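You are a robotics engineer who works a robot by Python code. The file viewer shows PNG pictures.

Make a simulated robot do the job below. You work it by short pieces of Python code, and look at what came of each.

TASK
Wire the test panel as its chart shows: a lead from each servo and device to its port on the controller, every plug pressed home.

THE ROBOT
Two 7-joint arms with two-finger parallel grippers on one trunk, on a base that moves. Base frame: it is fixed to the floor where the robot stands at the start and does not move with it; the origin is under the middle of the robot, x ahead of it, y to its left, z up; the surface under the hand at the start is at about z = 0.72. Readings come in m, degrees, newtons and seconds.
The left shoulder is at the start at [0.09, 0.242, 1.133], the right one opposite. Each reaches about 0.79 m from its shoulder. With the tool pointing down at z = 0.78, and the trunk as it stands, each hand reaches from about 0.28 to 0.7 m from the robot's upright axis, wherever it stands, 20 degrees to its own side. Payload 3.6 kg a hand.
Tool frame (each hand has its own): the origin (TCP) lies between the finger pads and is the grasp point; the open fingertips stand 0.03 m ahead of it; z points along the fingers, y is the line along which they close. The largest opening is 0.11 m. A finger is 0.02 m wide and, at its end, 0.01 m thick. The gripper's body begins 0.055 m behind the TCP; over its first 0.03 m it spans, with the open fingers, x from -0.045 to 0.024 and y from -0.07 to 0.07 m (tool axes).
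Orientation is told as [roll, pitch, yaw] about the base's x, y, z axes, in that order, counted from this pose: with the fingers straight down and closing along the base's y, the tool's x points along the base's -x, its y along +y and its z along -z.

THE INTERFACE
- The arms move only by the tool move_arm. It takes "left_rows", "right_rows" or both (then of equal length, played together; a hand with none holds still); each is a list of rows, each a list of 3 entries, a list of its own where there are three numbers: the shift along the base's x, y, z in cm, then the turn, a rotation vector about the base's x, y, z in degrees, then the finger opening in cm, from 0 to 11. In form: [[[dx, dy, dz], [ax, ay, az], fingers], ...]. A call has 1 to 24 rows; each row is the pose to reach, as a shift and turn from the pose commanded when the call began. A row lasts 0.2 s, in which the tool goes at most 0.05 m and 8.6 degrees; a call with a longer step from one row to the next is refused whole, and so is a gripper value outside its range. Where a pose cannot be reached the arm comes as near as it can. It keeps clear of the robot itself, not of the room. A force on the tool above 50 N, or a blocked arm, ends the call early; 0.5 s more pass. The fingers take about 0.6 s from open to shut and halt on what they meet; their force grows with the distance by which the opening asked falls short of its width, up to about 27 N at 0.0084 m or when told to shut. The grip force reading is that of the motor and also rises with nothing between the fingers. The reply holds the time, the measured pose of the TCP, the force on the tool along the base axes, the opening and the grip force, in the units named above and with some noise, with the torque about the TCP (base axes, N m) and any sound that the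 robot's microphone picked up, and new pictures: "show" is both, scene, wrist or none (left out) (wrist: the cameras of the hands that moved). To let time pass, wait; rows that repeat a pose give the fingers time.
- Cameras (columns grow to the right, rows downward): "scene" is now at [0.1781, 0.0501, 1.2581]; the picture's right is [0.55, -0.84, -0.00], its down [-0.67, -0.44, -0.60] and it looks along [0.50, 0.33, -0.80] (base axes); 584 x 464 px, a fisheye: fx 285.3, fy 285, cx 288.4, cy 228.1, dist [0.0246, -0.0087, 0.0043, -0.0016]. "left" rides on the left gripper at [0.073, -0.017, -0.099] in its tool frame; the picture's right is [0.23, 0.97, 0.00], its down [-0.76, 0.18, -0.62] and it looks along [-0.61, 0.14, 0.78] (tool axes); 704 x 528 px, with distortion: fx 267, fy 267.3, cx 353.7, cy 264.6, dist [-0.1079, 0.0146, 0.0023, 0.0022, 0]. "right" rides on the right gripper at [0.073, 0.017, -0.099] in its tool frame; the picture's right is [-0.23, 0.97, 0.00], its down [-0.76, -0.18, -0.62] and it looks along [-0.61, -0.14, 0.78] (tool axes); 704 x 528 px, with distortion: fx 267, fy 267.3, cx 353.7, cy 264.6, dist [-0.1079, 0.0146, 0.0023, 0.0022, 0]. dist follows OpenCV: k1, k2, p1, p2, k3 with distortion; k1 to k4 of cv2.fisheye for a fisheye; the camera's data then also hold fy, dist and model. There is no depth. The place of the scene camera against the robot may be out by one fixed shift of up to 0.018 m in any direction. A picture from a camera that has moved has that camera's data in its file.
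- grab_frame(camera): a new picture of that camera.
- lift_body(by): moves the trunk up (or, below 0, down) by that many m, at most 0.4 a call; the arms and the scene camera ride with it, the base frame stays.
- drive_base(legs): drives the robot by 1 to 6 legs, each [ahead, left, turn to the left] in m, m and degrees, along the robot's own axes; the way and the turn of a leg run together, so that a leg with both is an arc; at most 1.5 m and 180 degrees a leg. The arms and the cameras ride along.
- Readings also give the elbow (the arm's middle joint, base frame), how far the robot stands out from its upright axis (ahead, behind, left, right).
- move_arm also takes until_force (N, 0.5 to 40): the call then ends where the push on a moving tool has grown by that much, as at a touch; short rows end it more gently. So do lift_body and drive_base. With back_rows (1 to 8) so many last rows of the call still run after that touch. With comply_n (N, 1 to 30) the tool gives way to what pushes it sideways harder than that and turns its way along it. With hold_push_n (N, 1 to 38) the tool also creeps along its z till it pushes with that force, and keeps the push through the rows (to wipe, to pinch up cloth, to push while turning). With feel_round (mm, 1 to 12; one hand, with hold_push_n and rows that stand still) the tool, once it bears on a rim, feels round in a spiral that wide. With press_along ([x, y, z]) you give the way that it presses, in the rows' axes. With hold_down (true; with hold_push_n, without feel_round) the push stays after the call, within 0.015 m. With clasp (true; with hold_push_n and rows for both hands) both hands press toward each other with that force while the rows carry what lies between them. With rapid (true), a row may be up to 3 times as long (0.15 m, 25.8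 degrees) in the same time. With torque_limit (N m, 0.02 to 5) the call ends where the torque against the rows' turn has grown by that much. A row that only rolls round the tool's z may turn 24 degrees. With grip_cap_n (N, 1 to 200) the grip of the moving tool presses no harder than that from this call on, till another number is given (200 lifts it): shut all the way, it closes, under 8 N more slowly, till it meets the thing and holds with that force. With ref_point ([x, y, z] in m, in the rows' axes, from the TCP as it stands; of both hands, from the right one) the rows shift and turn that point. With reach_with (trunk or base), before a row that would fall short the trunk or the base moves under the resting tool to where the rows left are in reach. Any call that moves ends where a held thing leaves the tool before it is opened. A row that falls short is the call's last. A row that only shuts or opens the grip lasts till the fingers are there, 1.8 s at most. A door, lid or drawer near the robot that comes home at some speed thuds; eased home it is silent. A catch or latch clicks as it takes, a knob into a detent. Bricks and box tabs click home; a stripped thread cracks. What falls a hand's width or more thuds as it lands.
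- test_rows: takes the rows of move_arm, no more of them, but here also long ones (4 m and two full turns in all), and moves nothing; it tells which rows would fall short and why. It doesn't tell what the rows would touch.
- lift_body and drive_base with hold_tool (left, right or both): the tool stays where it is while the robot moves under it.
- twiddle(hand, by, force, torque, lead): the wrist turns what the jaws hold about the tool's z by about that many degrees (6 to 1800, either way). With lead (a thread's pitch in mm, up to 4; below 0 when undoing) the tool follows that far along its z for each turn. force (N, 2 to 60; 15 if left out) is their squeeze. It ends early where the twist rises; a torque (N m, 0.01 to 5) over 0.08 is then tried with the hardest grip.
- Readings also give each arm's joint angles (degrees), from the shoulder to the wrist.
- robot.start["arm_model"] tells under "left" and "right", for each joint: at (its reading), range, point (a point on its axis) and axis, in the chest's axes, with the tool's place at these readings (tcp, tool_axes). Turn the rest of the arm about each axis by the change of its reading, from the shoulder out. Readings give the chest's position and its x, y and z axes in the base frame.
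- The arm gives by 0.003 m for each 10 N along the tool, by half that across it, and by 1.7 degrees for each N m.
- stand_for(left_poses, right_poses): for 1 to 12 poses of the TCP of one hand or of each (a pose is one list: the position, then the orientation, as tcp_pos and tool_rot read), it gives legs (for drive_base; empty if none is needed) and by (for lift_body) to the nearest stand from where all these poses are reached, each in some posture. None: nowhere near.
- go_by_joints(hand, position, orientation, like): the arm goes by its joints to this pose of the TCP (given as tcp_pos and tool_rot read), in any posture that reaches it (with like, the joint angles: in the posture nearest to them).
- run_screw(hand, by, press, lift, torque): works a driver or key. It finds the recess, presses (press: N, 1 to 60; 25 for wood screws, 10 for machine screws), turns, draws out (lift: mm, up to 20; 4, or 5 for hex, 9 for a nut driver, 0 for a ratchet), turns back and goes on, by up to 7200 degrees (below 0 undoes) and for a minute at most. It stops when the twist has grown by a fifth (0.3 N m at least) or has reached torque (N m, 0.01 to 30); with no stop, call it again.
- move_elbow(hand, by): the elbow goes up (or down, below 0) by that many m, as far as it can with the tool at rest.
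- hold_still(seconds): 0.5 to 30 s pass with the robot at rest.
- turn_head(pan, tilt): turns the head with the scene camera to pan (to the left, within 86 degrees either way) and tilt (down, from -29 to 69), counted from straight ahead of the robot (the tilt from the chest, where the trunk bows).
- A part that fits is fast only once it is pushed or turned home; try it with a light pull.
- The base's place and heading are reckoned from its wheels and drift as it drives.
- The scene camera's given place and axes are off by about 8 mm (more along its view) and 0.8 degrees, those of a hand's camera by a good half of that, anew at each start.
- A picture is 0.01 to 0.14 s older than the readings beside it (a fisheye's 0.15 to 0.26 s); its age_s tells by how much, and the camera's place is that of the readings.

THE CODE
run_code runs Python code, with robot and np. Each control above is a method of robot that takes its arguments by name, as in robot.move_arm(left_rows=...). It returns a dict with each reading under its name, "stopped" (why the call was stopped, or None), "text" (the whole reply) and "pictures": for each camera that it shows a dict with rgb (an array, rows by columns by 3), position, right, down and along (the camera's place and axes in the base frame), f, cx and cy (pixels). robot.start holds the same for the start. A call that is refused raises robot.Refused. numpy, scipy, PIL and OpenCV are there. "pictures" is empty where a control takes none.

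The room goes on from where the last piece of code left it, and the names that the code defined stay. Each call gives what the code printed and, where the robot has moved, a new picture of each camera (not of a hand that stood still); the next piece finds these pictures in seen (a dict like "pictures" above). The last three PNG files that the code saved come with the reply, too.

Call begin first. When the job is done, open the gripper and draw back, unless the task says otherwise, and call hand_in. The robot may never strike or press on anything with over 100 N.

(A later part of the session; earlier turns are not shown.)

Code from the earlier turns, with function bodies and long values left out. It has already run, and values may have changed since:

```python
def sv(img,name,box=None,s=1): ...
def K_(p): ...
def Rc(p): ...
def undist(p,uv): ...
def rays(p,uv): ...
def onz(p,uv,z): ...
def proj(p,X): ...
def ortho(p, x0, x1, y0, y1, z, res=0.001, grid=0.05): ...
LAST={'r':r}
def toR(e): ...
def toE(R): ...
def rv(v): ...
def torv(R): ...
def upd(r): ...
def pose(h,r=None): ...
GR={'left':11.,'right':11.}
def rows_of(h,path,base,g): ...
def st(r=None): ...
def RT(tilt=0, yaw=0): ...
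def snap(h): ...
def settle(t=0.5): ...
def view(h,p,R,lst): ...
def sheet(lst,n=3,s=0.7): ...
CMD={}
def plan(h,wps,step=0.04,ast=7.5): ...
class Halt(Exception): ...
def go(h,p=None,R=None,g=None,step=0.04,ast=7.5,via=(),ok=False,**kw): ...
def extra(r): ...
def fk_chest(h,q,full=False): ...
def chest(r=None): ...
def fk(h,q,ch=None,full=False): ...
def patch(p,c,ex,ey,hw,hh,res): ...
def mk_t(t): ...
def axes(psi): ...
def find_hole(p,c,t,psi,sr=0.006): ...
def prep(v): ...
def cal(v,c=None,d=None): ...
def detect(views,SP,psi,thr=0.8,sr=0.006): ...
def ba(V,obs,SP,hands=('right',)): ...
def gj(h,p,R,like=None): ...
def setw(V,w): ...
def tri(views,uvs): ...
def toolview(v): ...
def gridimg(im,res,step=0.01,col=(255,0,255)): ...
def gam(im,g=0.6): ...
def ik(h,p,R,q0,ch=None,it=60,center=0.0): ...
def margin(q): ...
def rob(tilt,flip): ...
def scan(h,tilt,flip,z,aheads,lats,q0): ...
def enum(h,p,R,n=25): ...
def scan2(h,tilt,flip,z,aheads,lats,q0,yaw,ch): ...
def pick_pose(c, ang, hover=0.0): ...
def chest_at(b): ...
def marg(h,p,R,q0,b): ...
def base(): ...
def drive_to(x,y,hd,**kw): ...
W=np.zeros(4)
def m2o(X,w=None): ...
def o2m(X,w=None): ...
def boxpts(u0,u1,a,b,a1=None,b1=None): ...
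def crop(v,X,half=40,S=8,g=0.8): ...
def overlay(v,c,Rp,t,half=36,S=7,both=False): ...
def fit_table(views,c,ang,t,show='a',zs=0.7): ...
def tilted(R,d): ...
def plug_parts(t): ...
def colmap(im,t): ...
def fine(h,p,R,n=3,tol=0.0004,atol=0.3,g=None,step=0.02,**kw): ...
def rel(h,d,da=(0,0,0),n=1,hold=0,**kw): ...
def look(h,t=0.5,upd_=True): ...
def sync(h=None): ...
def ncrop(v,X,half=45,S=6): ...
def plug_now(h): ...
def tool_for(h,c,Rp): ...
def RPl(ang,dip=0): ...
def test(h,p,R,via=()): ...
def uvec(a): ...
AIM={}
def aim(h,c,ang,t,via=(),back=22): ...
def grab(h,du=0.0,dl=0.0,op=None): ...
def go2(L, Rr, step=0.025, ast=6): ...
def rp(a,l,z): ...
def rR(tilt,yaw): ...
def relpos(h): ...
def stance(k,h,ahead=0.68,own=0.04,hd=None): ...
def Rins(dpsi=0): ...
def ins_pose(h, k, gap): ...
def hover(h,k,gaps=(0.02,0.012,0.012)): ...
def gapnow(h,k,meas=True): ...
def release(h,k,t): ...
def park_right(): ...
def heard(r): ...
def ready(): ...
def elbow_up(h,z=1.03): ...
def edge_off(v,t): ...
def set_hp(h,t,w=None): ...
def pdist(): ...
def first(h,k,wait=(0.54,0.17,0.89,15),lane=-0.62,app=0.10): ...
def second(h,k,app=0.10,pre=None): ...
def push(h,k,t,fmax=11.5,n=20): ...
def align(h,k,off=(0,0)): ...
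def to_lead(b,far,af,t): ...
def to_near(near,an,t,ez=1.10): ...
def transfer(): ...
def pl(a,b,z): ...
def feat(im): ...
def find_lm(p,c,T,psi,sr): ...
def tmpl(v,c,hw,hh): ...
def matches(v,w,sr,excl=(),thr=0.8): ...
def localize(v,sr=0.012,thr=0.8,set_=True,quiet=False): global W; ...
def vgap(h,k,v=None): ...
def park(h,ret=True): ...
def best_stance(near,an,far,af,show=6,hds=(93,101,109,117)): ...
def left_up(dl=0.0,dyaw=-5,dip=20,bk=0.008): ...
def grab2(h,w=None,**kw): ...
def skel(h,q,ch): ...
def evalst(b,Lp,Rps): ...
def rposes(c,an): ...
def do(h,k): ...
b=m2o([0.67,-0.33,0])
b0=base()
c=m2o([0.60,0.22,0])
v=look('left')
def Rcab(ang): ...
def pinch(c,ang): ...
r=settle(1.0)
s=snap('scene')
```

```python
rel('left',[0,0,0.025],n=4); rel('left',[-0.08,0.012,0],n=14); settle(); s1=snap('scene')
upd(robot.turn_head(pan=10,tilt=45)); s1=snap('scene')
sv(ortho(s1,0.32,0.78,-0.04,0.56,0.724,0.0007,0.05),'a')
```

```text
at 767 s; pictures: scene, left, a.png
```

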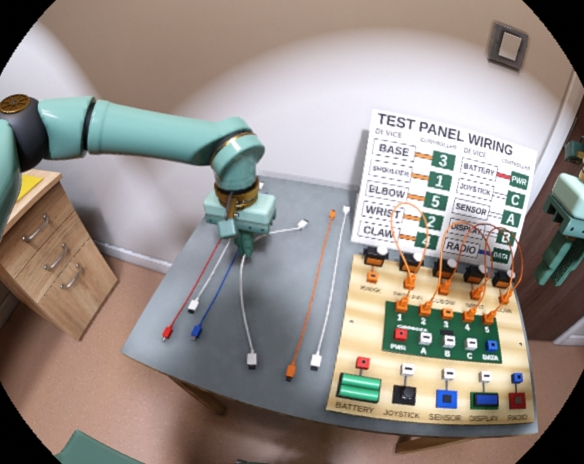

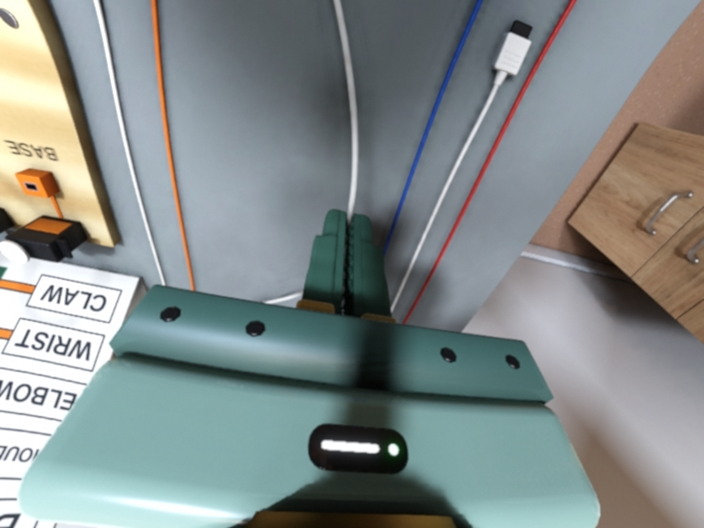

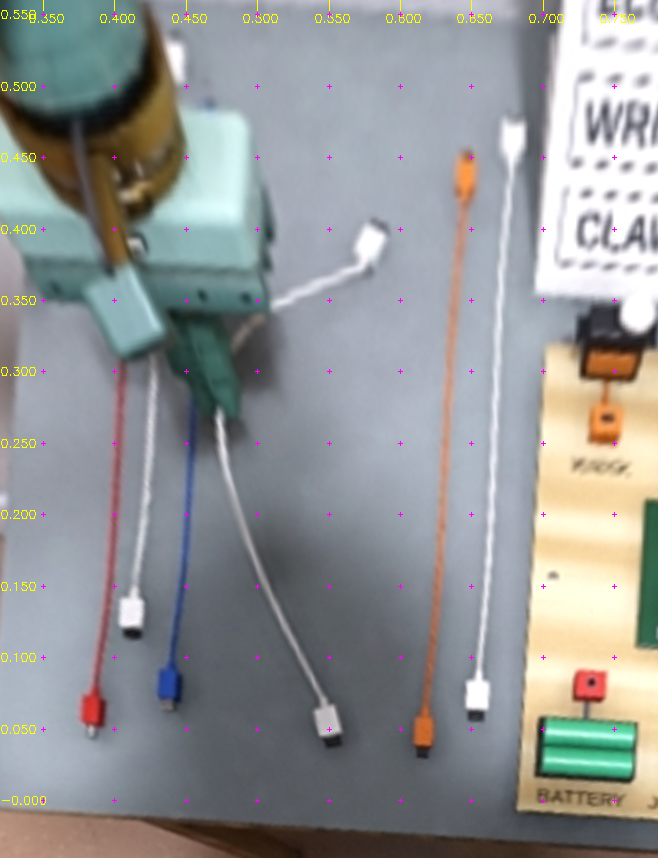

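```python
p=CMD['left'][0]
go('left',[0.492,p[1]-0.005,0.7535],step=0.006)
GR['left']=1.6; rel('left',[0,0,0],hold=4,grip_cap_n=200); go('left',CMD['left'][0]+[0,0,0.06],step=0.02)
go('left',rp(0.45,0.25,0.95),rR(0,10))
upd(robot.turn_head(pan=0,tilt=45)); s1=snap('scene'); v=look('left')
sv(ortho(s1,0.32,0.78,-0.04,0.56,0.724,0.0007,0.05),'a')
```

```text
at 775 s; pictures: scene, left, a.png
```

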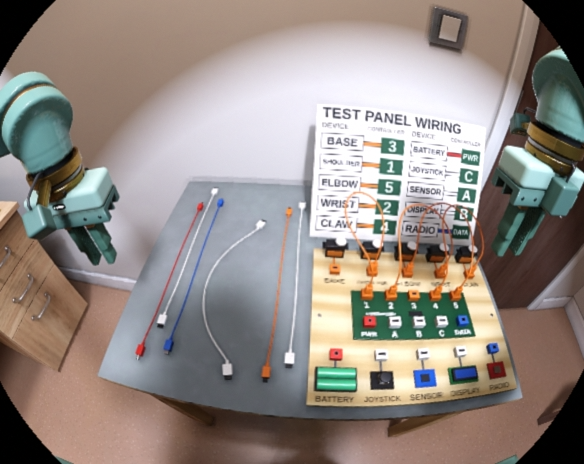

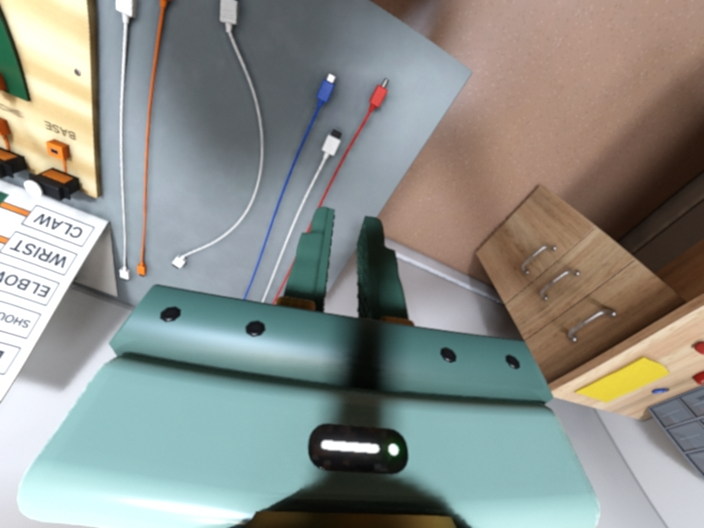

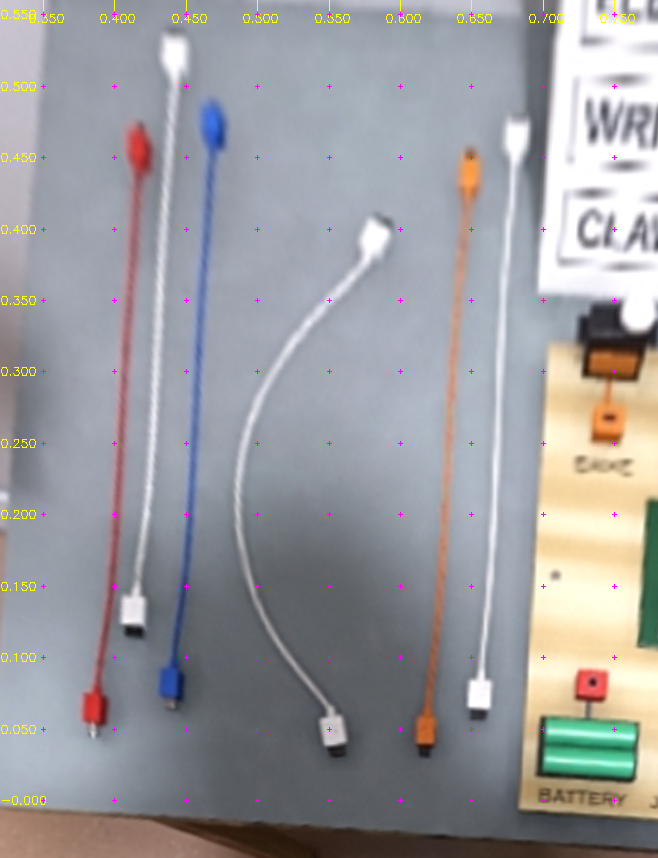

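```python
go2([(rp(0.45,0.2,0.95),rR(0,95)),(rp(0.43,0.12,0.93),rR(-10,180))],[(rp(0.42,-0.30,1.0),rR(0,-95)),(rp(0.42,-0.30,1.0),rR(0,-20))],step=0.04,ast=8)
r=upd(robot.lift_body(by=-0.025,hold_tool='both')); settle(); sync(); st()
c=m2o([0.641,0.044,0])[:2]
aim('left',c,-95+W[3],'o')
```

```text
left [0.5355, 0.0948, 0.9291] [0.1, -9.9, -88.5] F [-0.3, 0.6, 0.0] gap 0.0158 0.2 q [136.2, 34.6, -103.7, 118.1, -90.3, 100.8, 47.3] el [0.2569, 0.042, 1.1441]
right [0.9527, 0.092, 0.9987] [0.1, -0.1, 70.9] F [-0.1, 0.0, -0.6] gap 0.0219 0.1 q [157.4, 67.2, -111.5, 124.6, -104.8, 123.7, -146.7] el [1.1743, -0.0838, 1.1285]
t 781.5 base [0.6605, -0.3339, 91.0] chest [0.6605, -0.2149, 1.0316]
plug [0.6241 0.0358 0.7241] ang -95.3 score 0.921
plug [0.6237 0.0355 0.724 ] ang -95.3 score 0.856
[107.6, 10.7, -111.6, 89.0, -79.4, 106.2, 28.3]
at 786 s; pictures: scene, right, left, a.png
```

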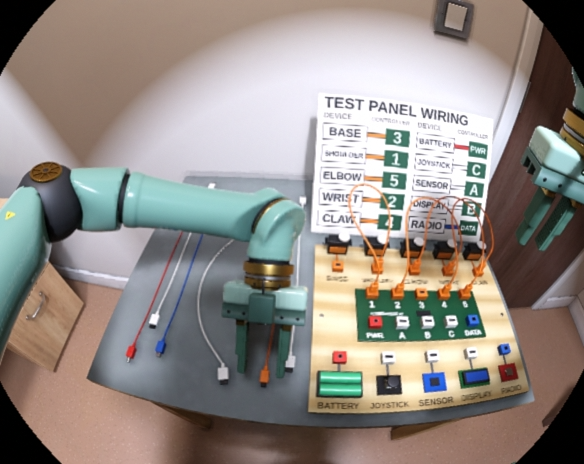

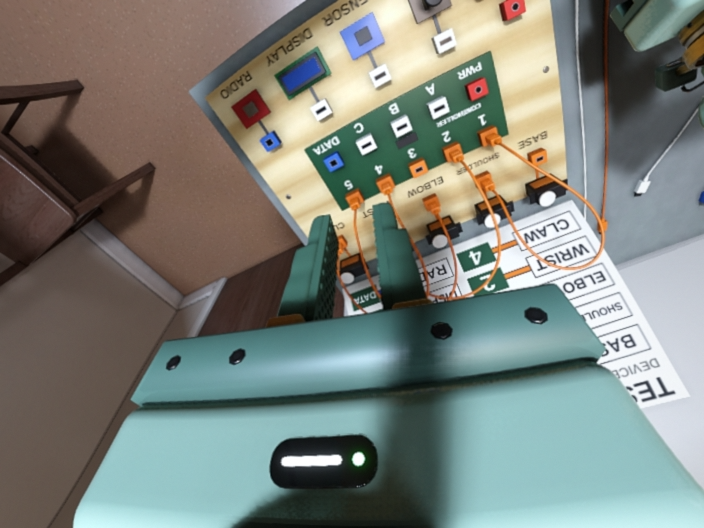

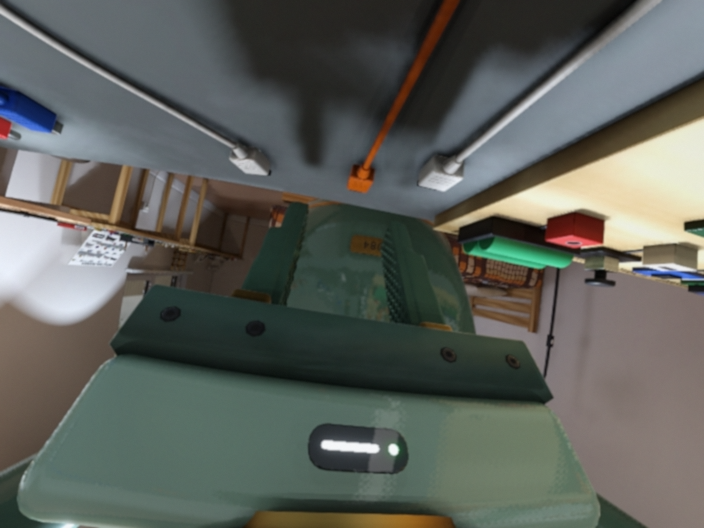

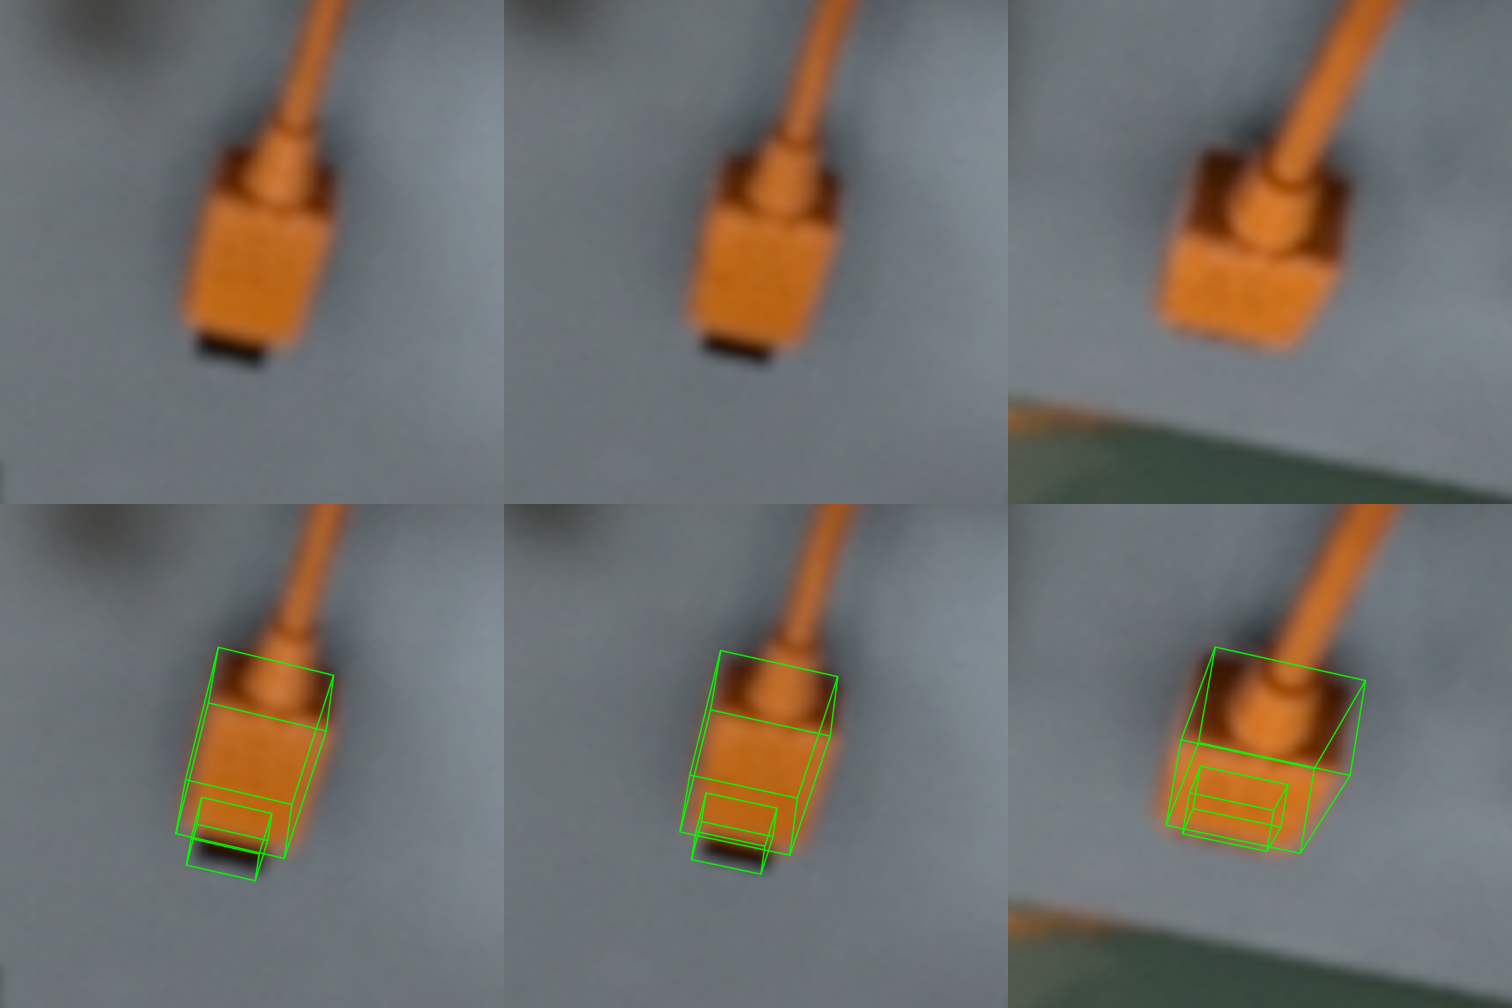

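```python
grab2('left',du=0.0)
def near_up(h,dip=18,z=0.755,dyaw=0):
    X,a,t,_=AIM[h]
    go(h,*tool_for(h,X*[1,1,0]+[0,0,z],RPl(a+dyaw,dip)),step=0.01,ast=4)
near_up('left',10,0.752,-4)
b=base(); drive_to(b[0]-0.03,b[1]-0.10,b[2]); drive_to(b[0]-0.06,b[1]-0.20,b[2]); s=snap('scene')
sv(ortho(s,0.32,0.78,-0.2,0.50,0.724,0.0008,0.05),'a'); print(plug_now('left')[0])
```

```text
STOPPED: stopped in row 7 (left hand): the force on the tool changed by as much as was asked; the commanded pose now lies on the row's line, as far along as the tool got
touch dz 0.9 mm [-0.14, -0.64, 1.17]
gap 0.0121 27.7 [-0.1, -0.3, 0.2]
[0.15 1.55 0.15 0.4 ]
hp left [np.float64(0.15), np.float64(0.4)] 0.275
drive [0.6295, -0.4316, 91.1] 
drive [0.6004, -0.5377, 91.3] 
[ 0.563  -0.1709  0.751 ]
at 800 s; pictures: scene, right, left, b.png, a.png
```

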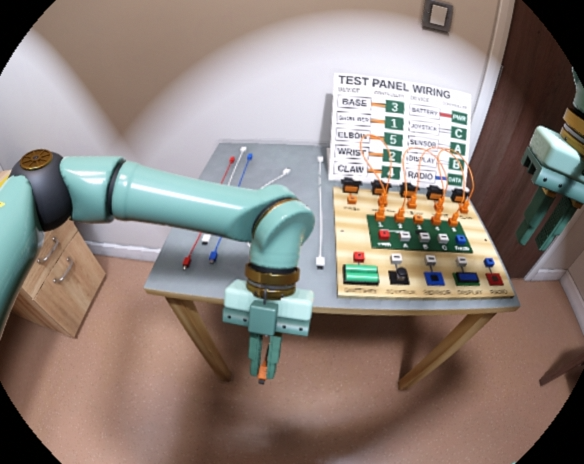

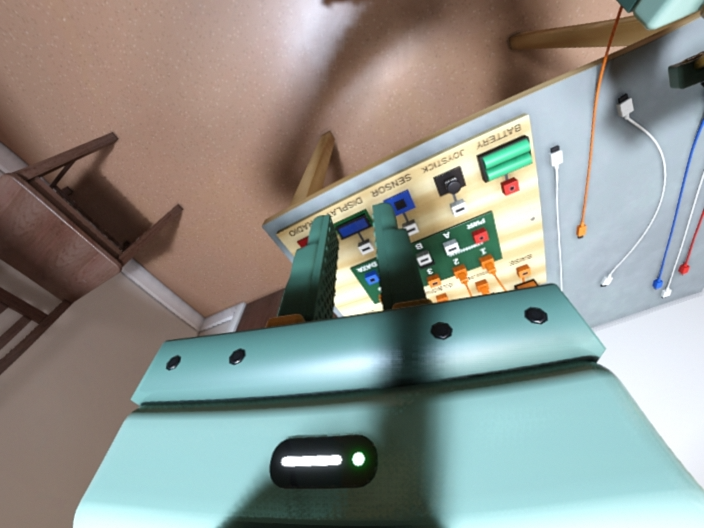

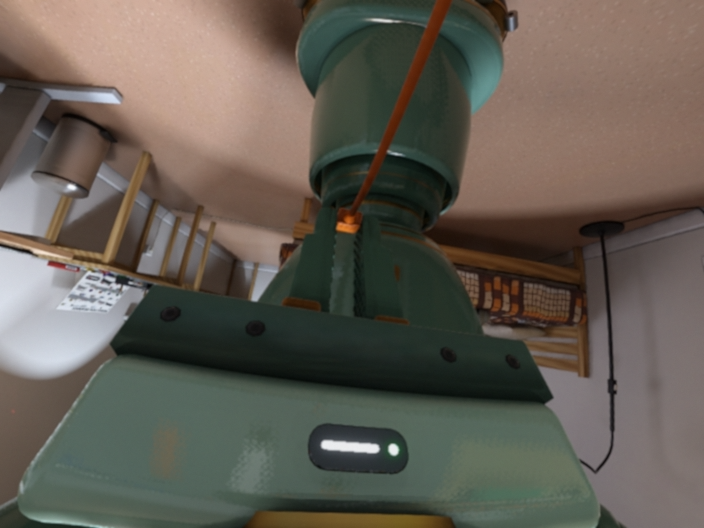

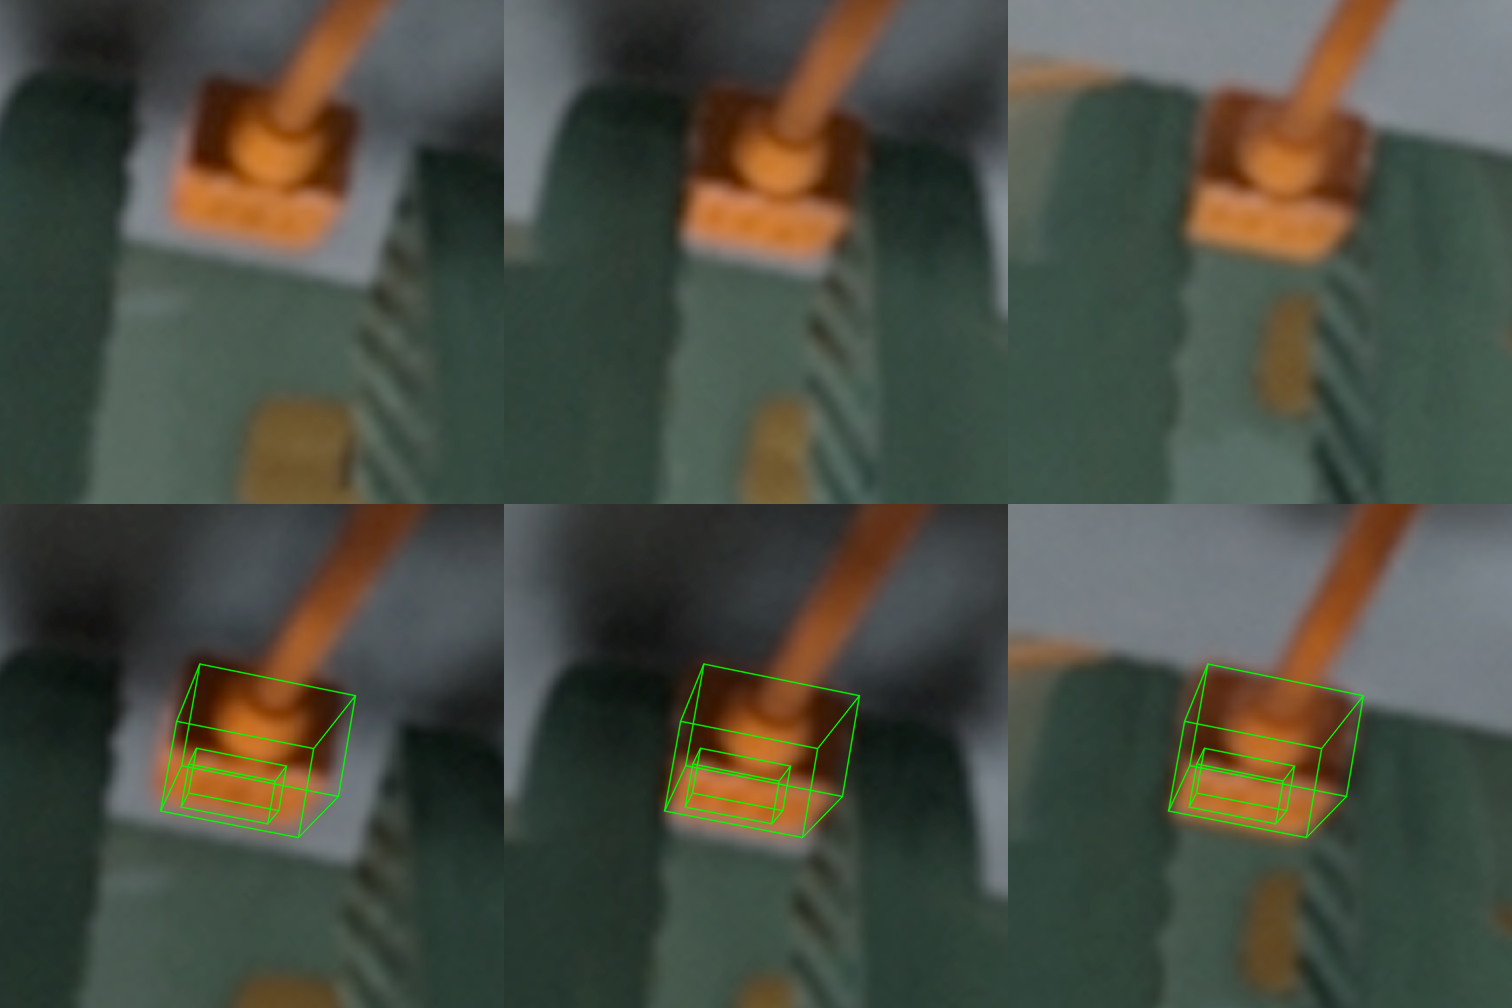

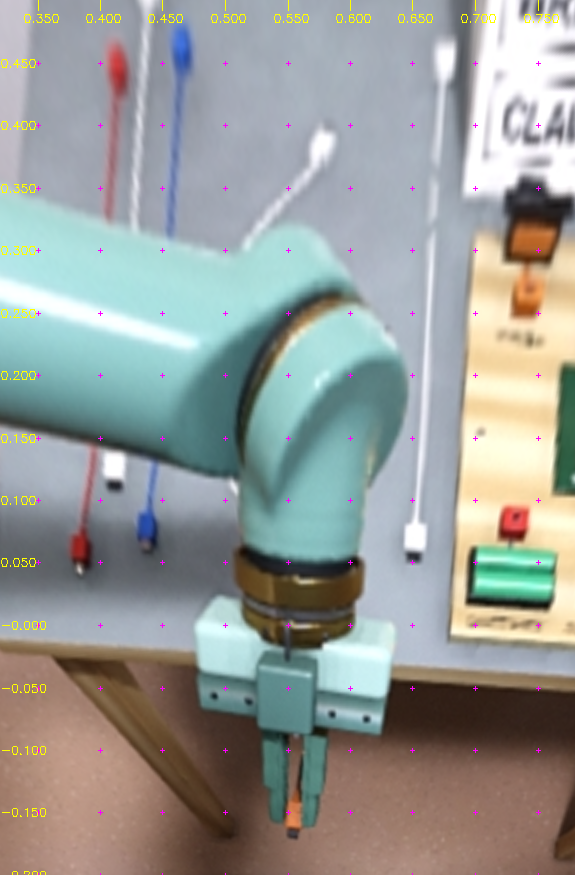

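```python
c,Rp=plug_now('left')
go('left',*tool_for('left',[c[0],c[1],0.748],RPl(-100,28)),step=0.01,ast=4)
b=base(); drive_to(b[0],b[1],76,hold_tool='left'); drive_to(0.43,-0.51,76,hold_tool='left'); st()
go('right',rp(0.60,-0.16,0.93),rR(15,0)); v=look('right'); localize(v)
sv(ortho(v,0.52,0.76,0.10,0.32,0.726,0.0003,0.02),'a')
```

```text
drive [0.6008, -0.5377, 76.2] 
drive [0.4292, -0.5114, 76.3] 
left [0.5597, -0.1661, 0.7796] [0.1, -19.8, -99.8] F [0.5, 0.6, 0.3] gap 0.012 27.1 q [110.0, 4.9, -103.8, 104.4, -96.9, 86.2, 72.9] el [0.3032, -0.0184, 1.0246]
right [0.8172, -0.1756, 0.9983] [0.0, -0.1, 56.3] F [0.2, -0.1, -0.7] gap 0.0219 0.1 q [157.4, 67.2, -111.4, 124.6, -104.7, 123.7, -146.6] el [0.9852, -0.4036, 1.1263]
t 809.5 base [0.4293, -0.5114, 76.3] chest [0.4564, -0.3973, 1.032]
loc [-29.5  -1.7  -0.4   1.8] [0.05 0.04] n 23 med 0.08 max 0.4
at 812 s; pictures: scene, right, left, a.png
```

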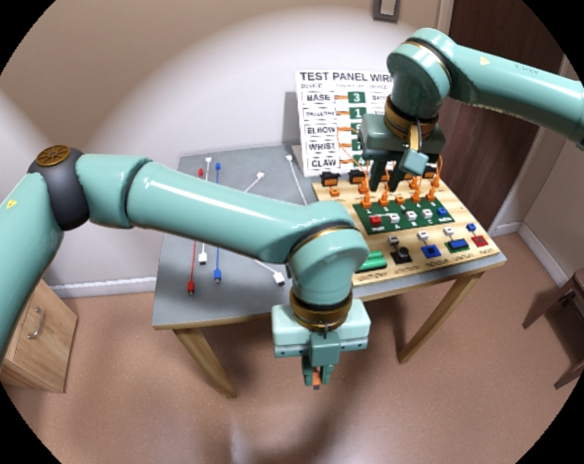

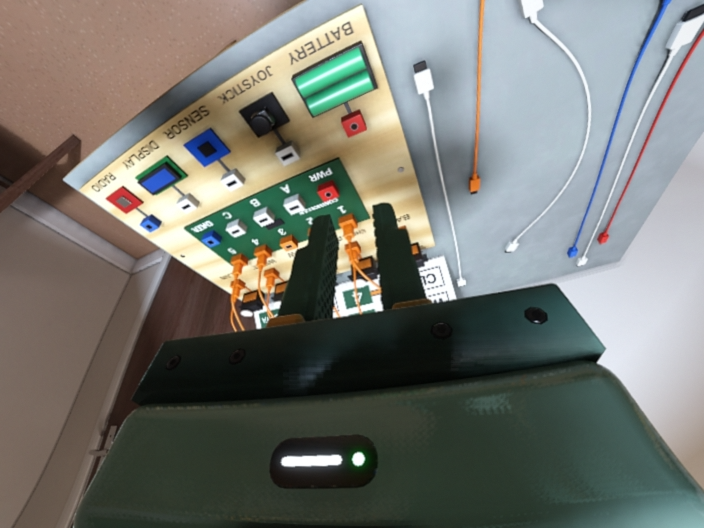

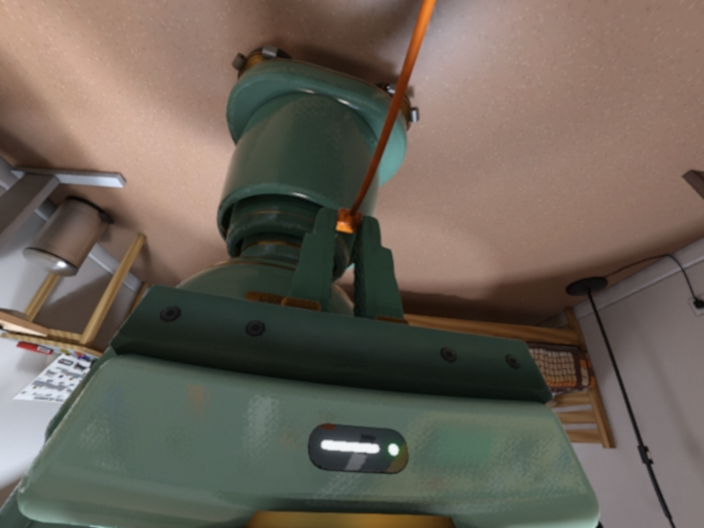

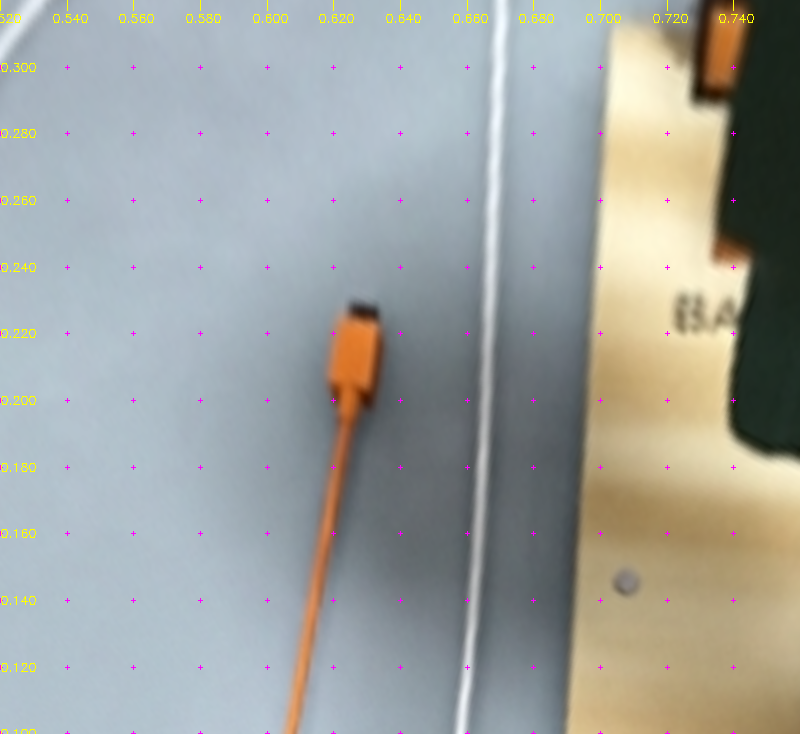

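```python
aim('right',(0.626,0.212),81,'o',via=[(rp(0.68,-0.06,0.90),rR(25,3))],back=14); st()
```

```text
plug [0.6271 0.2154 0.7241] ang 81.0 score 0.904
plug [0.6272 0.2154 0.7241] ang 80.4 score 0.917
[107.2, 8.5, -112.9, 73.1, -154.4, 61.3, -109.1]
left [0.5596, -0.166, 0.7796] [0.2, -19.9, -99.8] F [0.2, -1.1, 0.2] gap 0.012 26.5 q [110.0, 4.9, -103.8, 104.4, -96.9, 86.2, 72.9] el [0.3032, -0.0184, 1.0246]
right [0.6248, 0.1956, 0.7704] [-0.2, -48.0, 81.5] F [-0.1, 0.0, 1.0] gap 0.045 0.0 q [107.2, 8.5, -112.9, 73.1, -154.4, 61.3, -109.1] el [0.7865, -0.139, 1.0056]
t 816.5 base [0.4293, -0.5114, 76.3] chest [0.4564, -0.3972, 1.032]
at 817 s; pictures: scene, right, a.png
```

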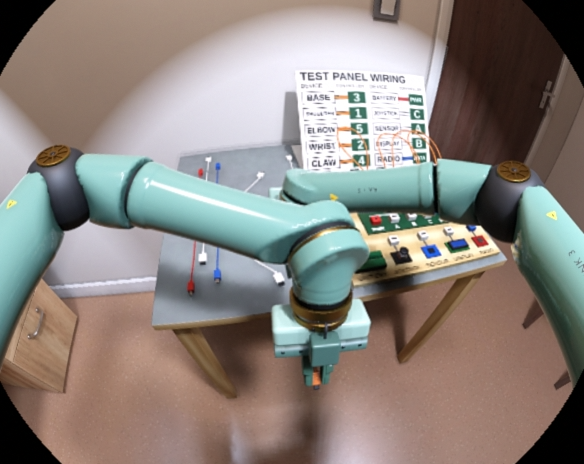

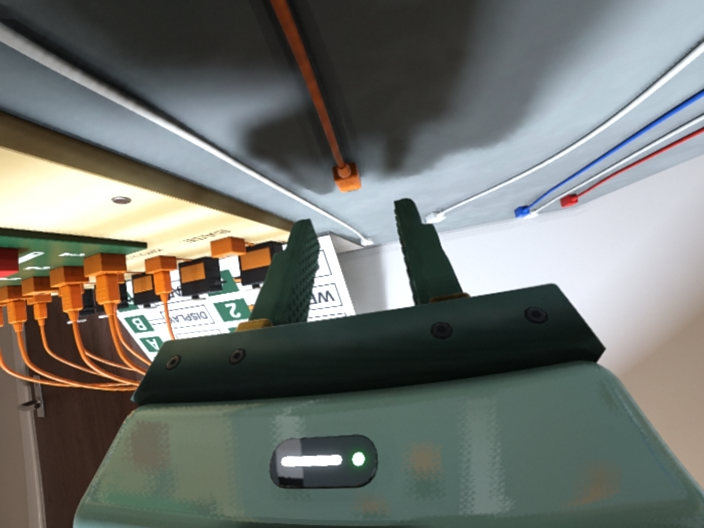

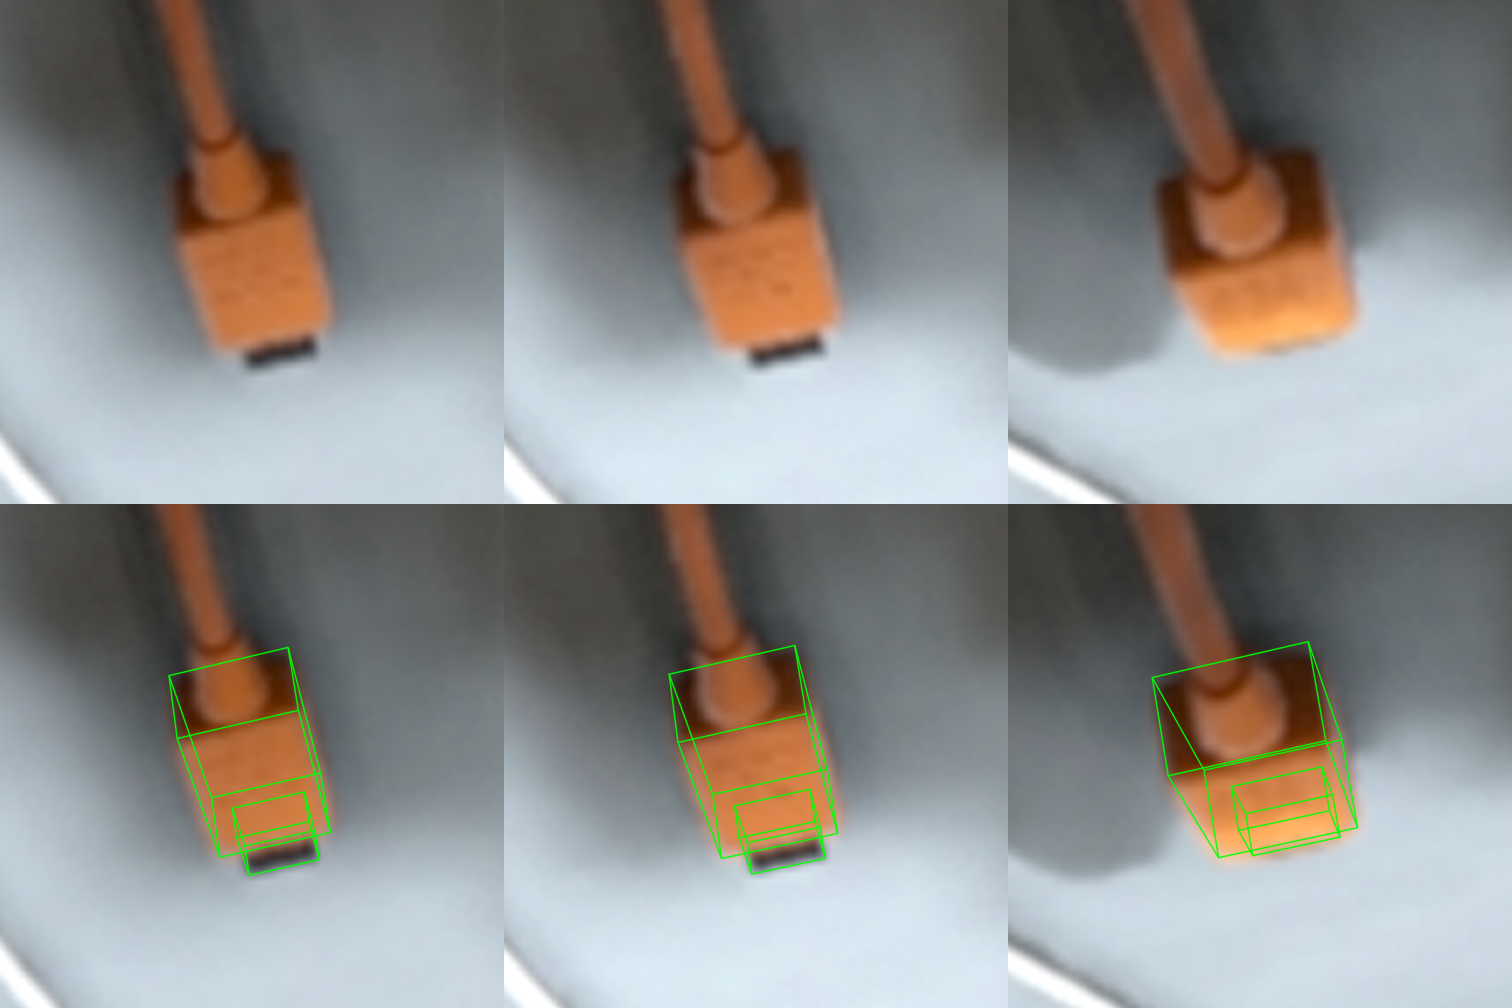

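```python
grab2('right',du=0.0)
def transfer_m():
    al=relpos('left'); ar=relpos('right')
    go2([(rp(al[0]+0.008,al[1]+0.03,al[2]+0.07),None)],[(rp(ar[0]-0.012,ar[1],ar[2]+0.09),None)])
    b=base(); bm=o2m([b[0],b[1],0])
    r=upd(robot.drive_base(legs=[[float(min(-0.12,-(bm[1]+0.64))),0,0]])); settle(); sync()
    al=relpos('left'); ar=relpos('right')
    go2([(rp(al[0]+0.01,al[1]+0.03,al[2]+0.03),rR(-12,180))],[(rp(ar[0]-0.02,ar[1]-0.07,ar[2]+0.02),rR(30,-3))])
    go2([(rp(0.42,0.03,0.91),rR(-10,180))],[(rp(0.66,-0.12,0.90),rR(15,-10))])
    go2([(rp(0.50,0.12,0.91),rR(0,180))],[(rp(0.60,-0.14,0.91),rR(5,-30))])
    go2([(rp(0.54,0.12,0.91),None),(rp(0.56,0.12,0.91),None)],[(rp(0.58,-0.14,0.91),rR(0,-110)),(rp(0.58,-0.14,0.91),rR(0,180))])
transfer_m(); st()
first('left','BASE',lane=-0.64)
```

```text
STOPPED: stopped in row 11 (right hand): the force on the tool changed by as much as was asked; the commanded pose now lies on the row's line, as far along as the tool got
touch dz 0.9 mm [0.05, 0.38, 0.38]
gap 0.0116 26.8 [1.3, 0.6, -0.1]
[-0.15 -0.45 -0.05 -0.1 ]
hp right [np.float64(-0.05), np.float64(-0.1)] -0.125
left [0.4075, -0.0826, 0.9099] [-0.5, -0.2, -103.4] F [0.2, -0.1, -0.2] gap 0.012 27.6 q [131.5, 28.1, -107.3, 95.8, -101.0, 99.5, 32.8] el [0.1352, -0.1766, 1.1273]
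right [0.6684, -0.1236, 0.9092] [0.0, -0.3, -103.4] F [0.4, -0.4, -0.4] gap 0.0116 27.1 q [121.8, 30.6, -95.0, 91.2, -115.0, 111.9, 23.7] el [0.8553, -0.3414, 1.0875]
t 840.2 base [0.396, -0.6554, 76.6] chest [0.4222, -0.5402, 1.0313]
drive [0.7179, -0.6359, 85.9] 
drive [0.7397, -0.4481, 86.2] 
loc [-25.1   1.1  -0.7   1.7] [-0.11  0.02] n 31 med 0.06 max 0.5
loc [-24.7   1.7  -1.2   1.6] [0.08 0.14] n 22 med 0.09 max 0.5
loc [-24.8   0.9   0.9   1.6] [-0.02 -0.03] n 14 med 0.12 max 1.6
0.26424220671563264 [117.3, 11.9, -115.6, 89.4, -147.6, 72.7, 74.7] [-0.36, 0.18, -0.09]
at 855 s; pictures: scene, right, left, b.png, a.png
```

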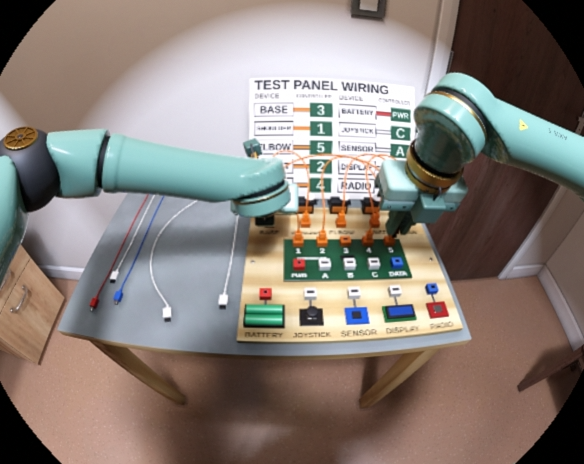

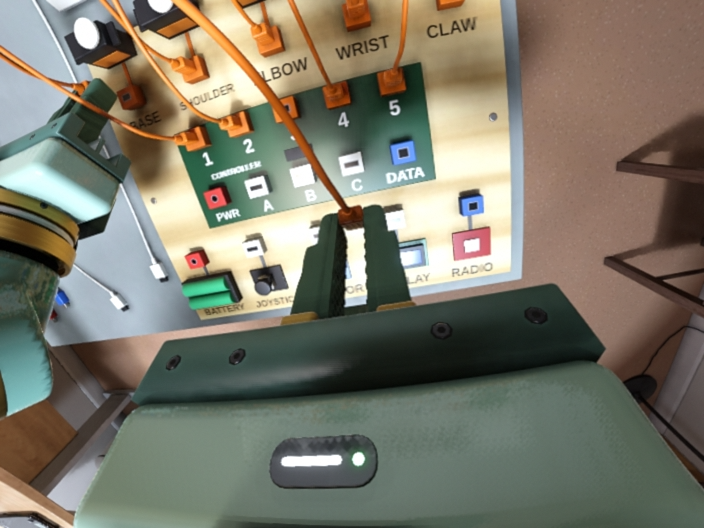

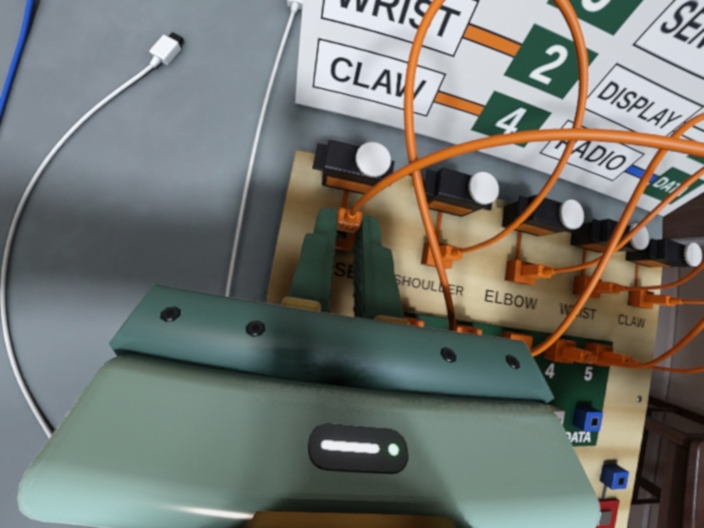

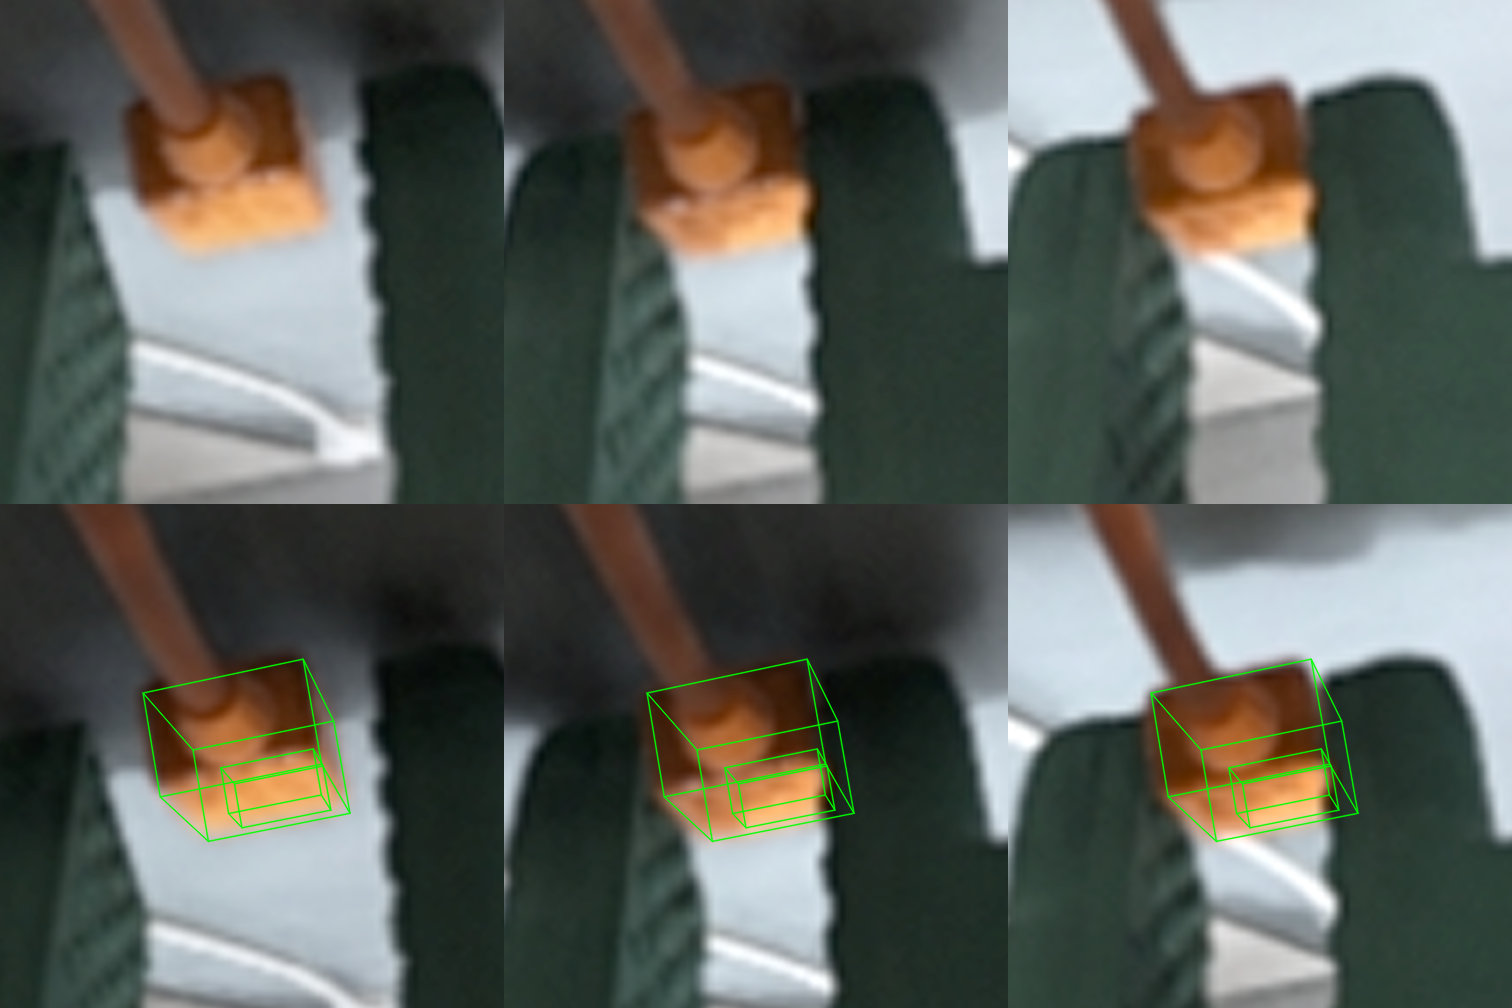

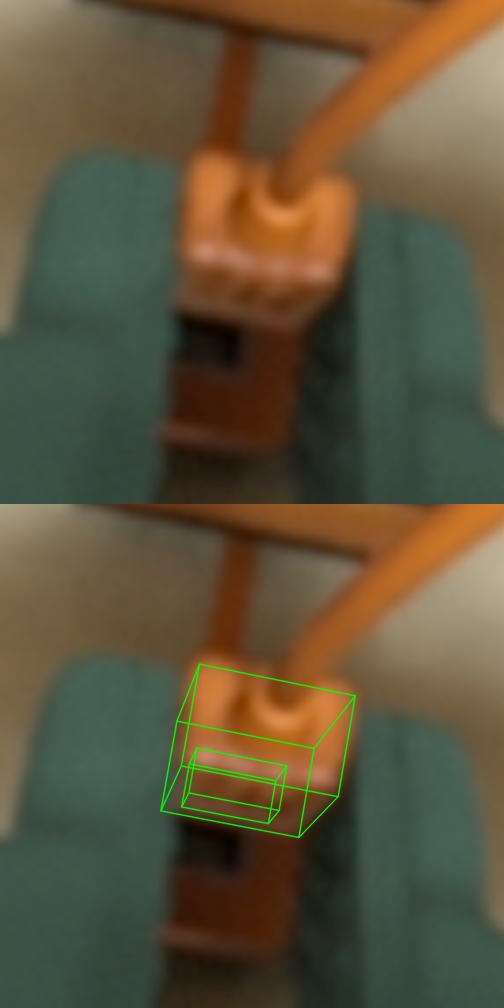

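```python
do('left','BASE'); park('left')
second('right','3')
```

```text
loc [-24.7   1.4  -0.2   1.6] [-0.09  0.2 ] n 16 med 0.15 max 1.8
vgap [-0.2 -0.4 10.8] 17
vgap [-0.2 -0.4 10.8] 17
vgap [-0.2 -0.8 10. ] 17
vgap [-0.1  0.8 10.2] 17
STOPPED: stopped in row 9 (left hand): the force on the tool changed by as much as was asked; the commanded pose now lies on the row's line, as far along as the tool got
touch [-0.27 -2.46 -0.55] [-0.2 -0.2  6.2] []
0.9N@6.3 2.6N@6.2 3.8N@5.2 4.6N@4.7 5.0N@4.5 6.3N@3.7 4.9N@2.6 5.0N@1.5* 6.5N@0.1 8.6N@0.0 11.0N@0.0 14.2N@-0.1
ok True ['heard: snap'] [-0.89 -1.41 14.15] [-0.  -0.5 -0.1]
unloaded [0.49, 1.01, 1.71]
open 0.0219 [0.18, 0.39, 0.65] .0]
.0]
drive [0.8123, -0.5028, 86.6] 
loc [-23.7   1.4   0.5   1.6] [ 0.15 -0.04] n 31 med 0.07 max 0.4
loc [-24.3   0.6   0.6   1.5] [-0.05  0.02] n 29 med 0.09 max 0.5
loc [-23.5   0.6  -0.5   1.6] [0.12 0.02] n 15 med 0.14 max 0.6
[115.5, 15.9, -110.7, 93.4, -151.6, 78.4, 70.5] [-0.08, 0.09, -0.18]
at 897 s; pictures: scene, right, left, a.png
```

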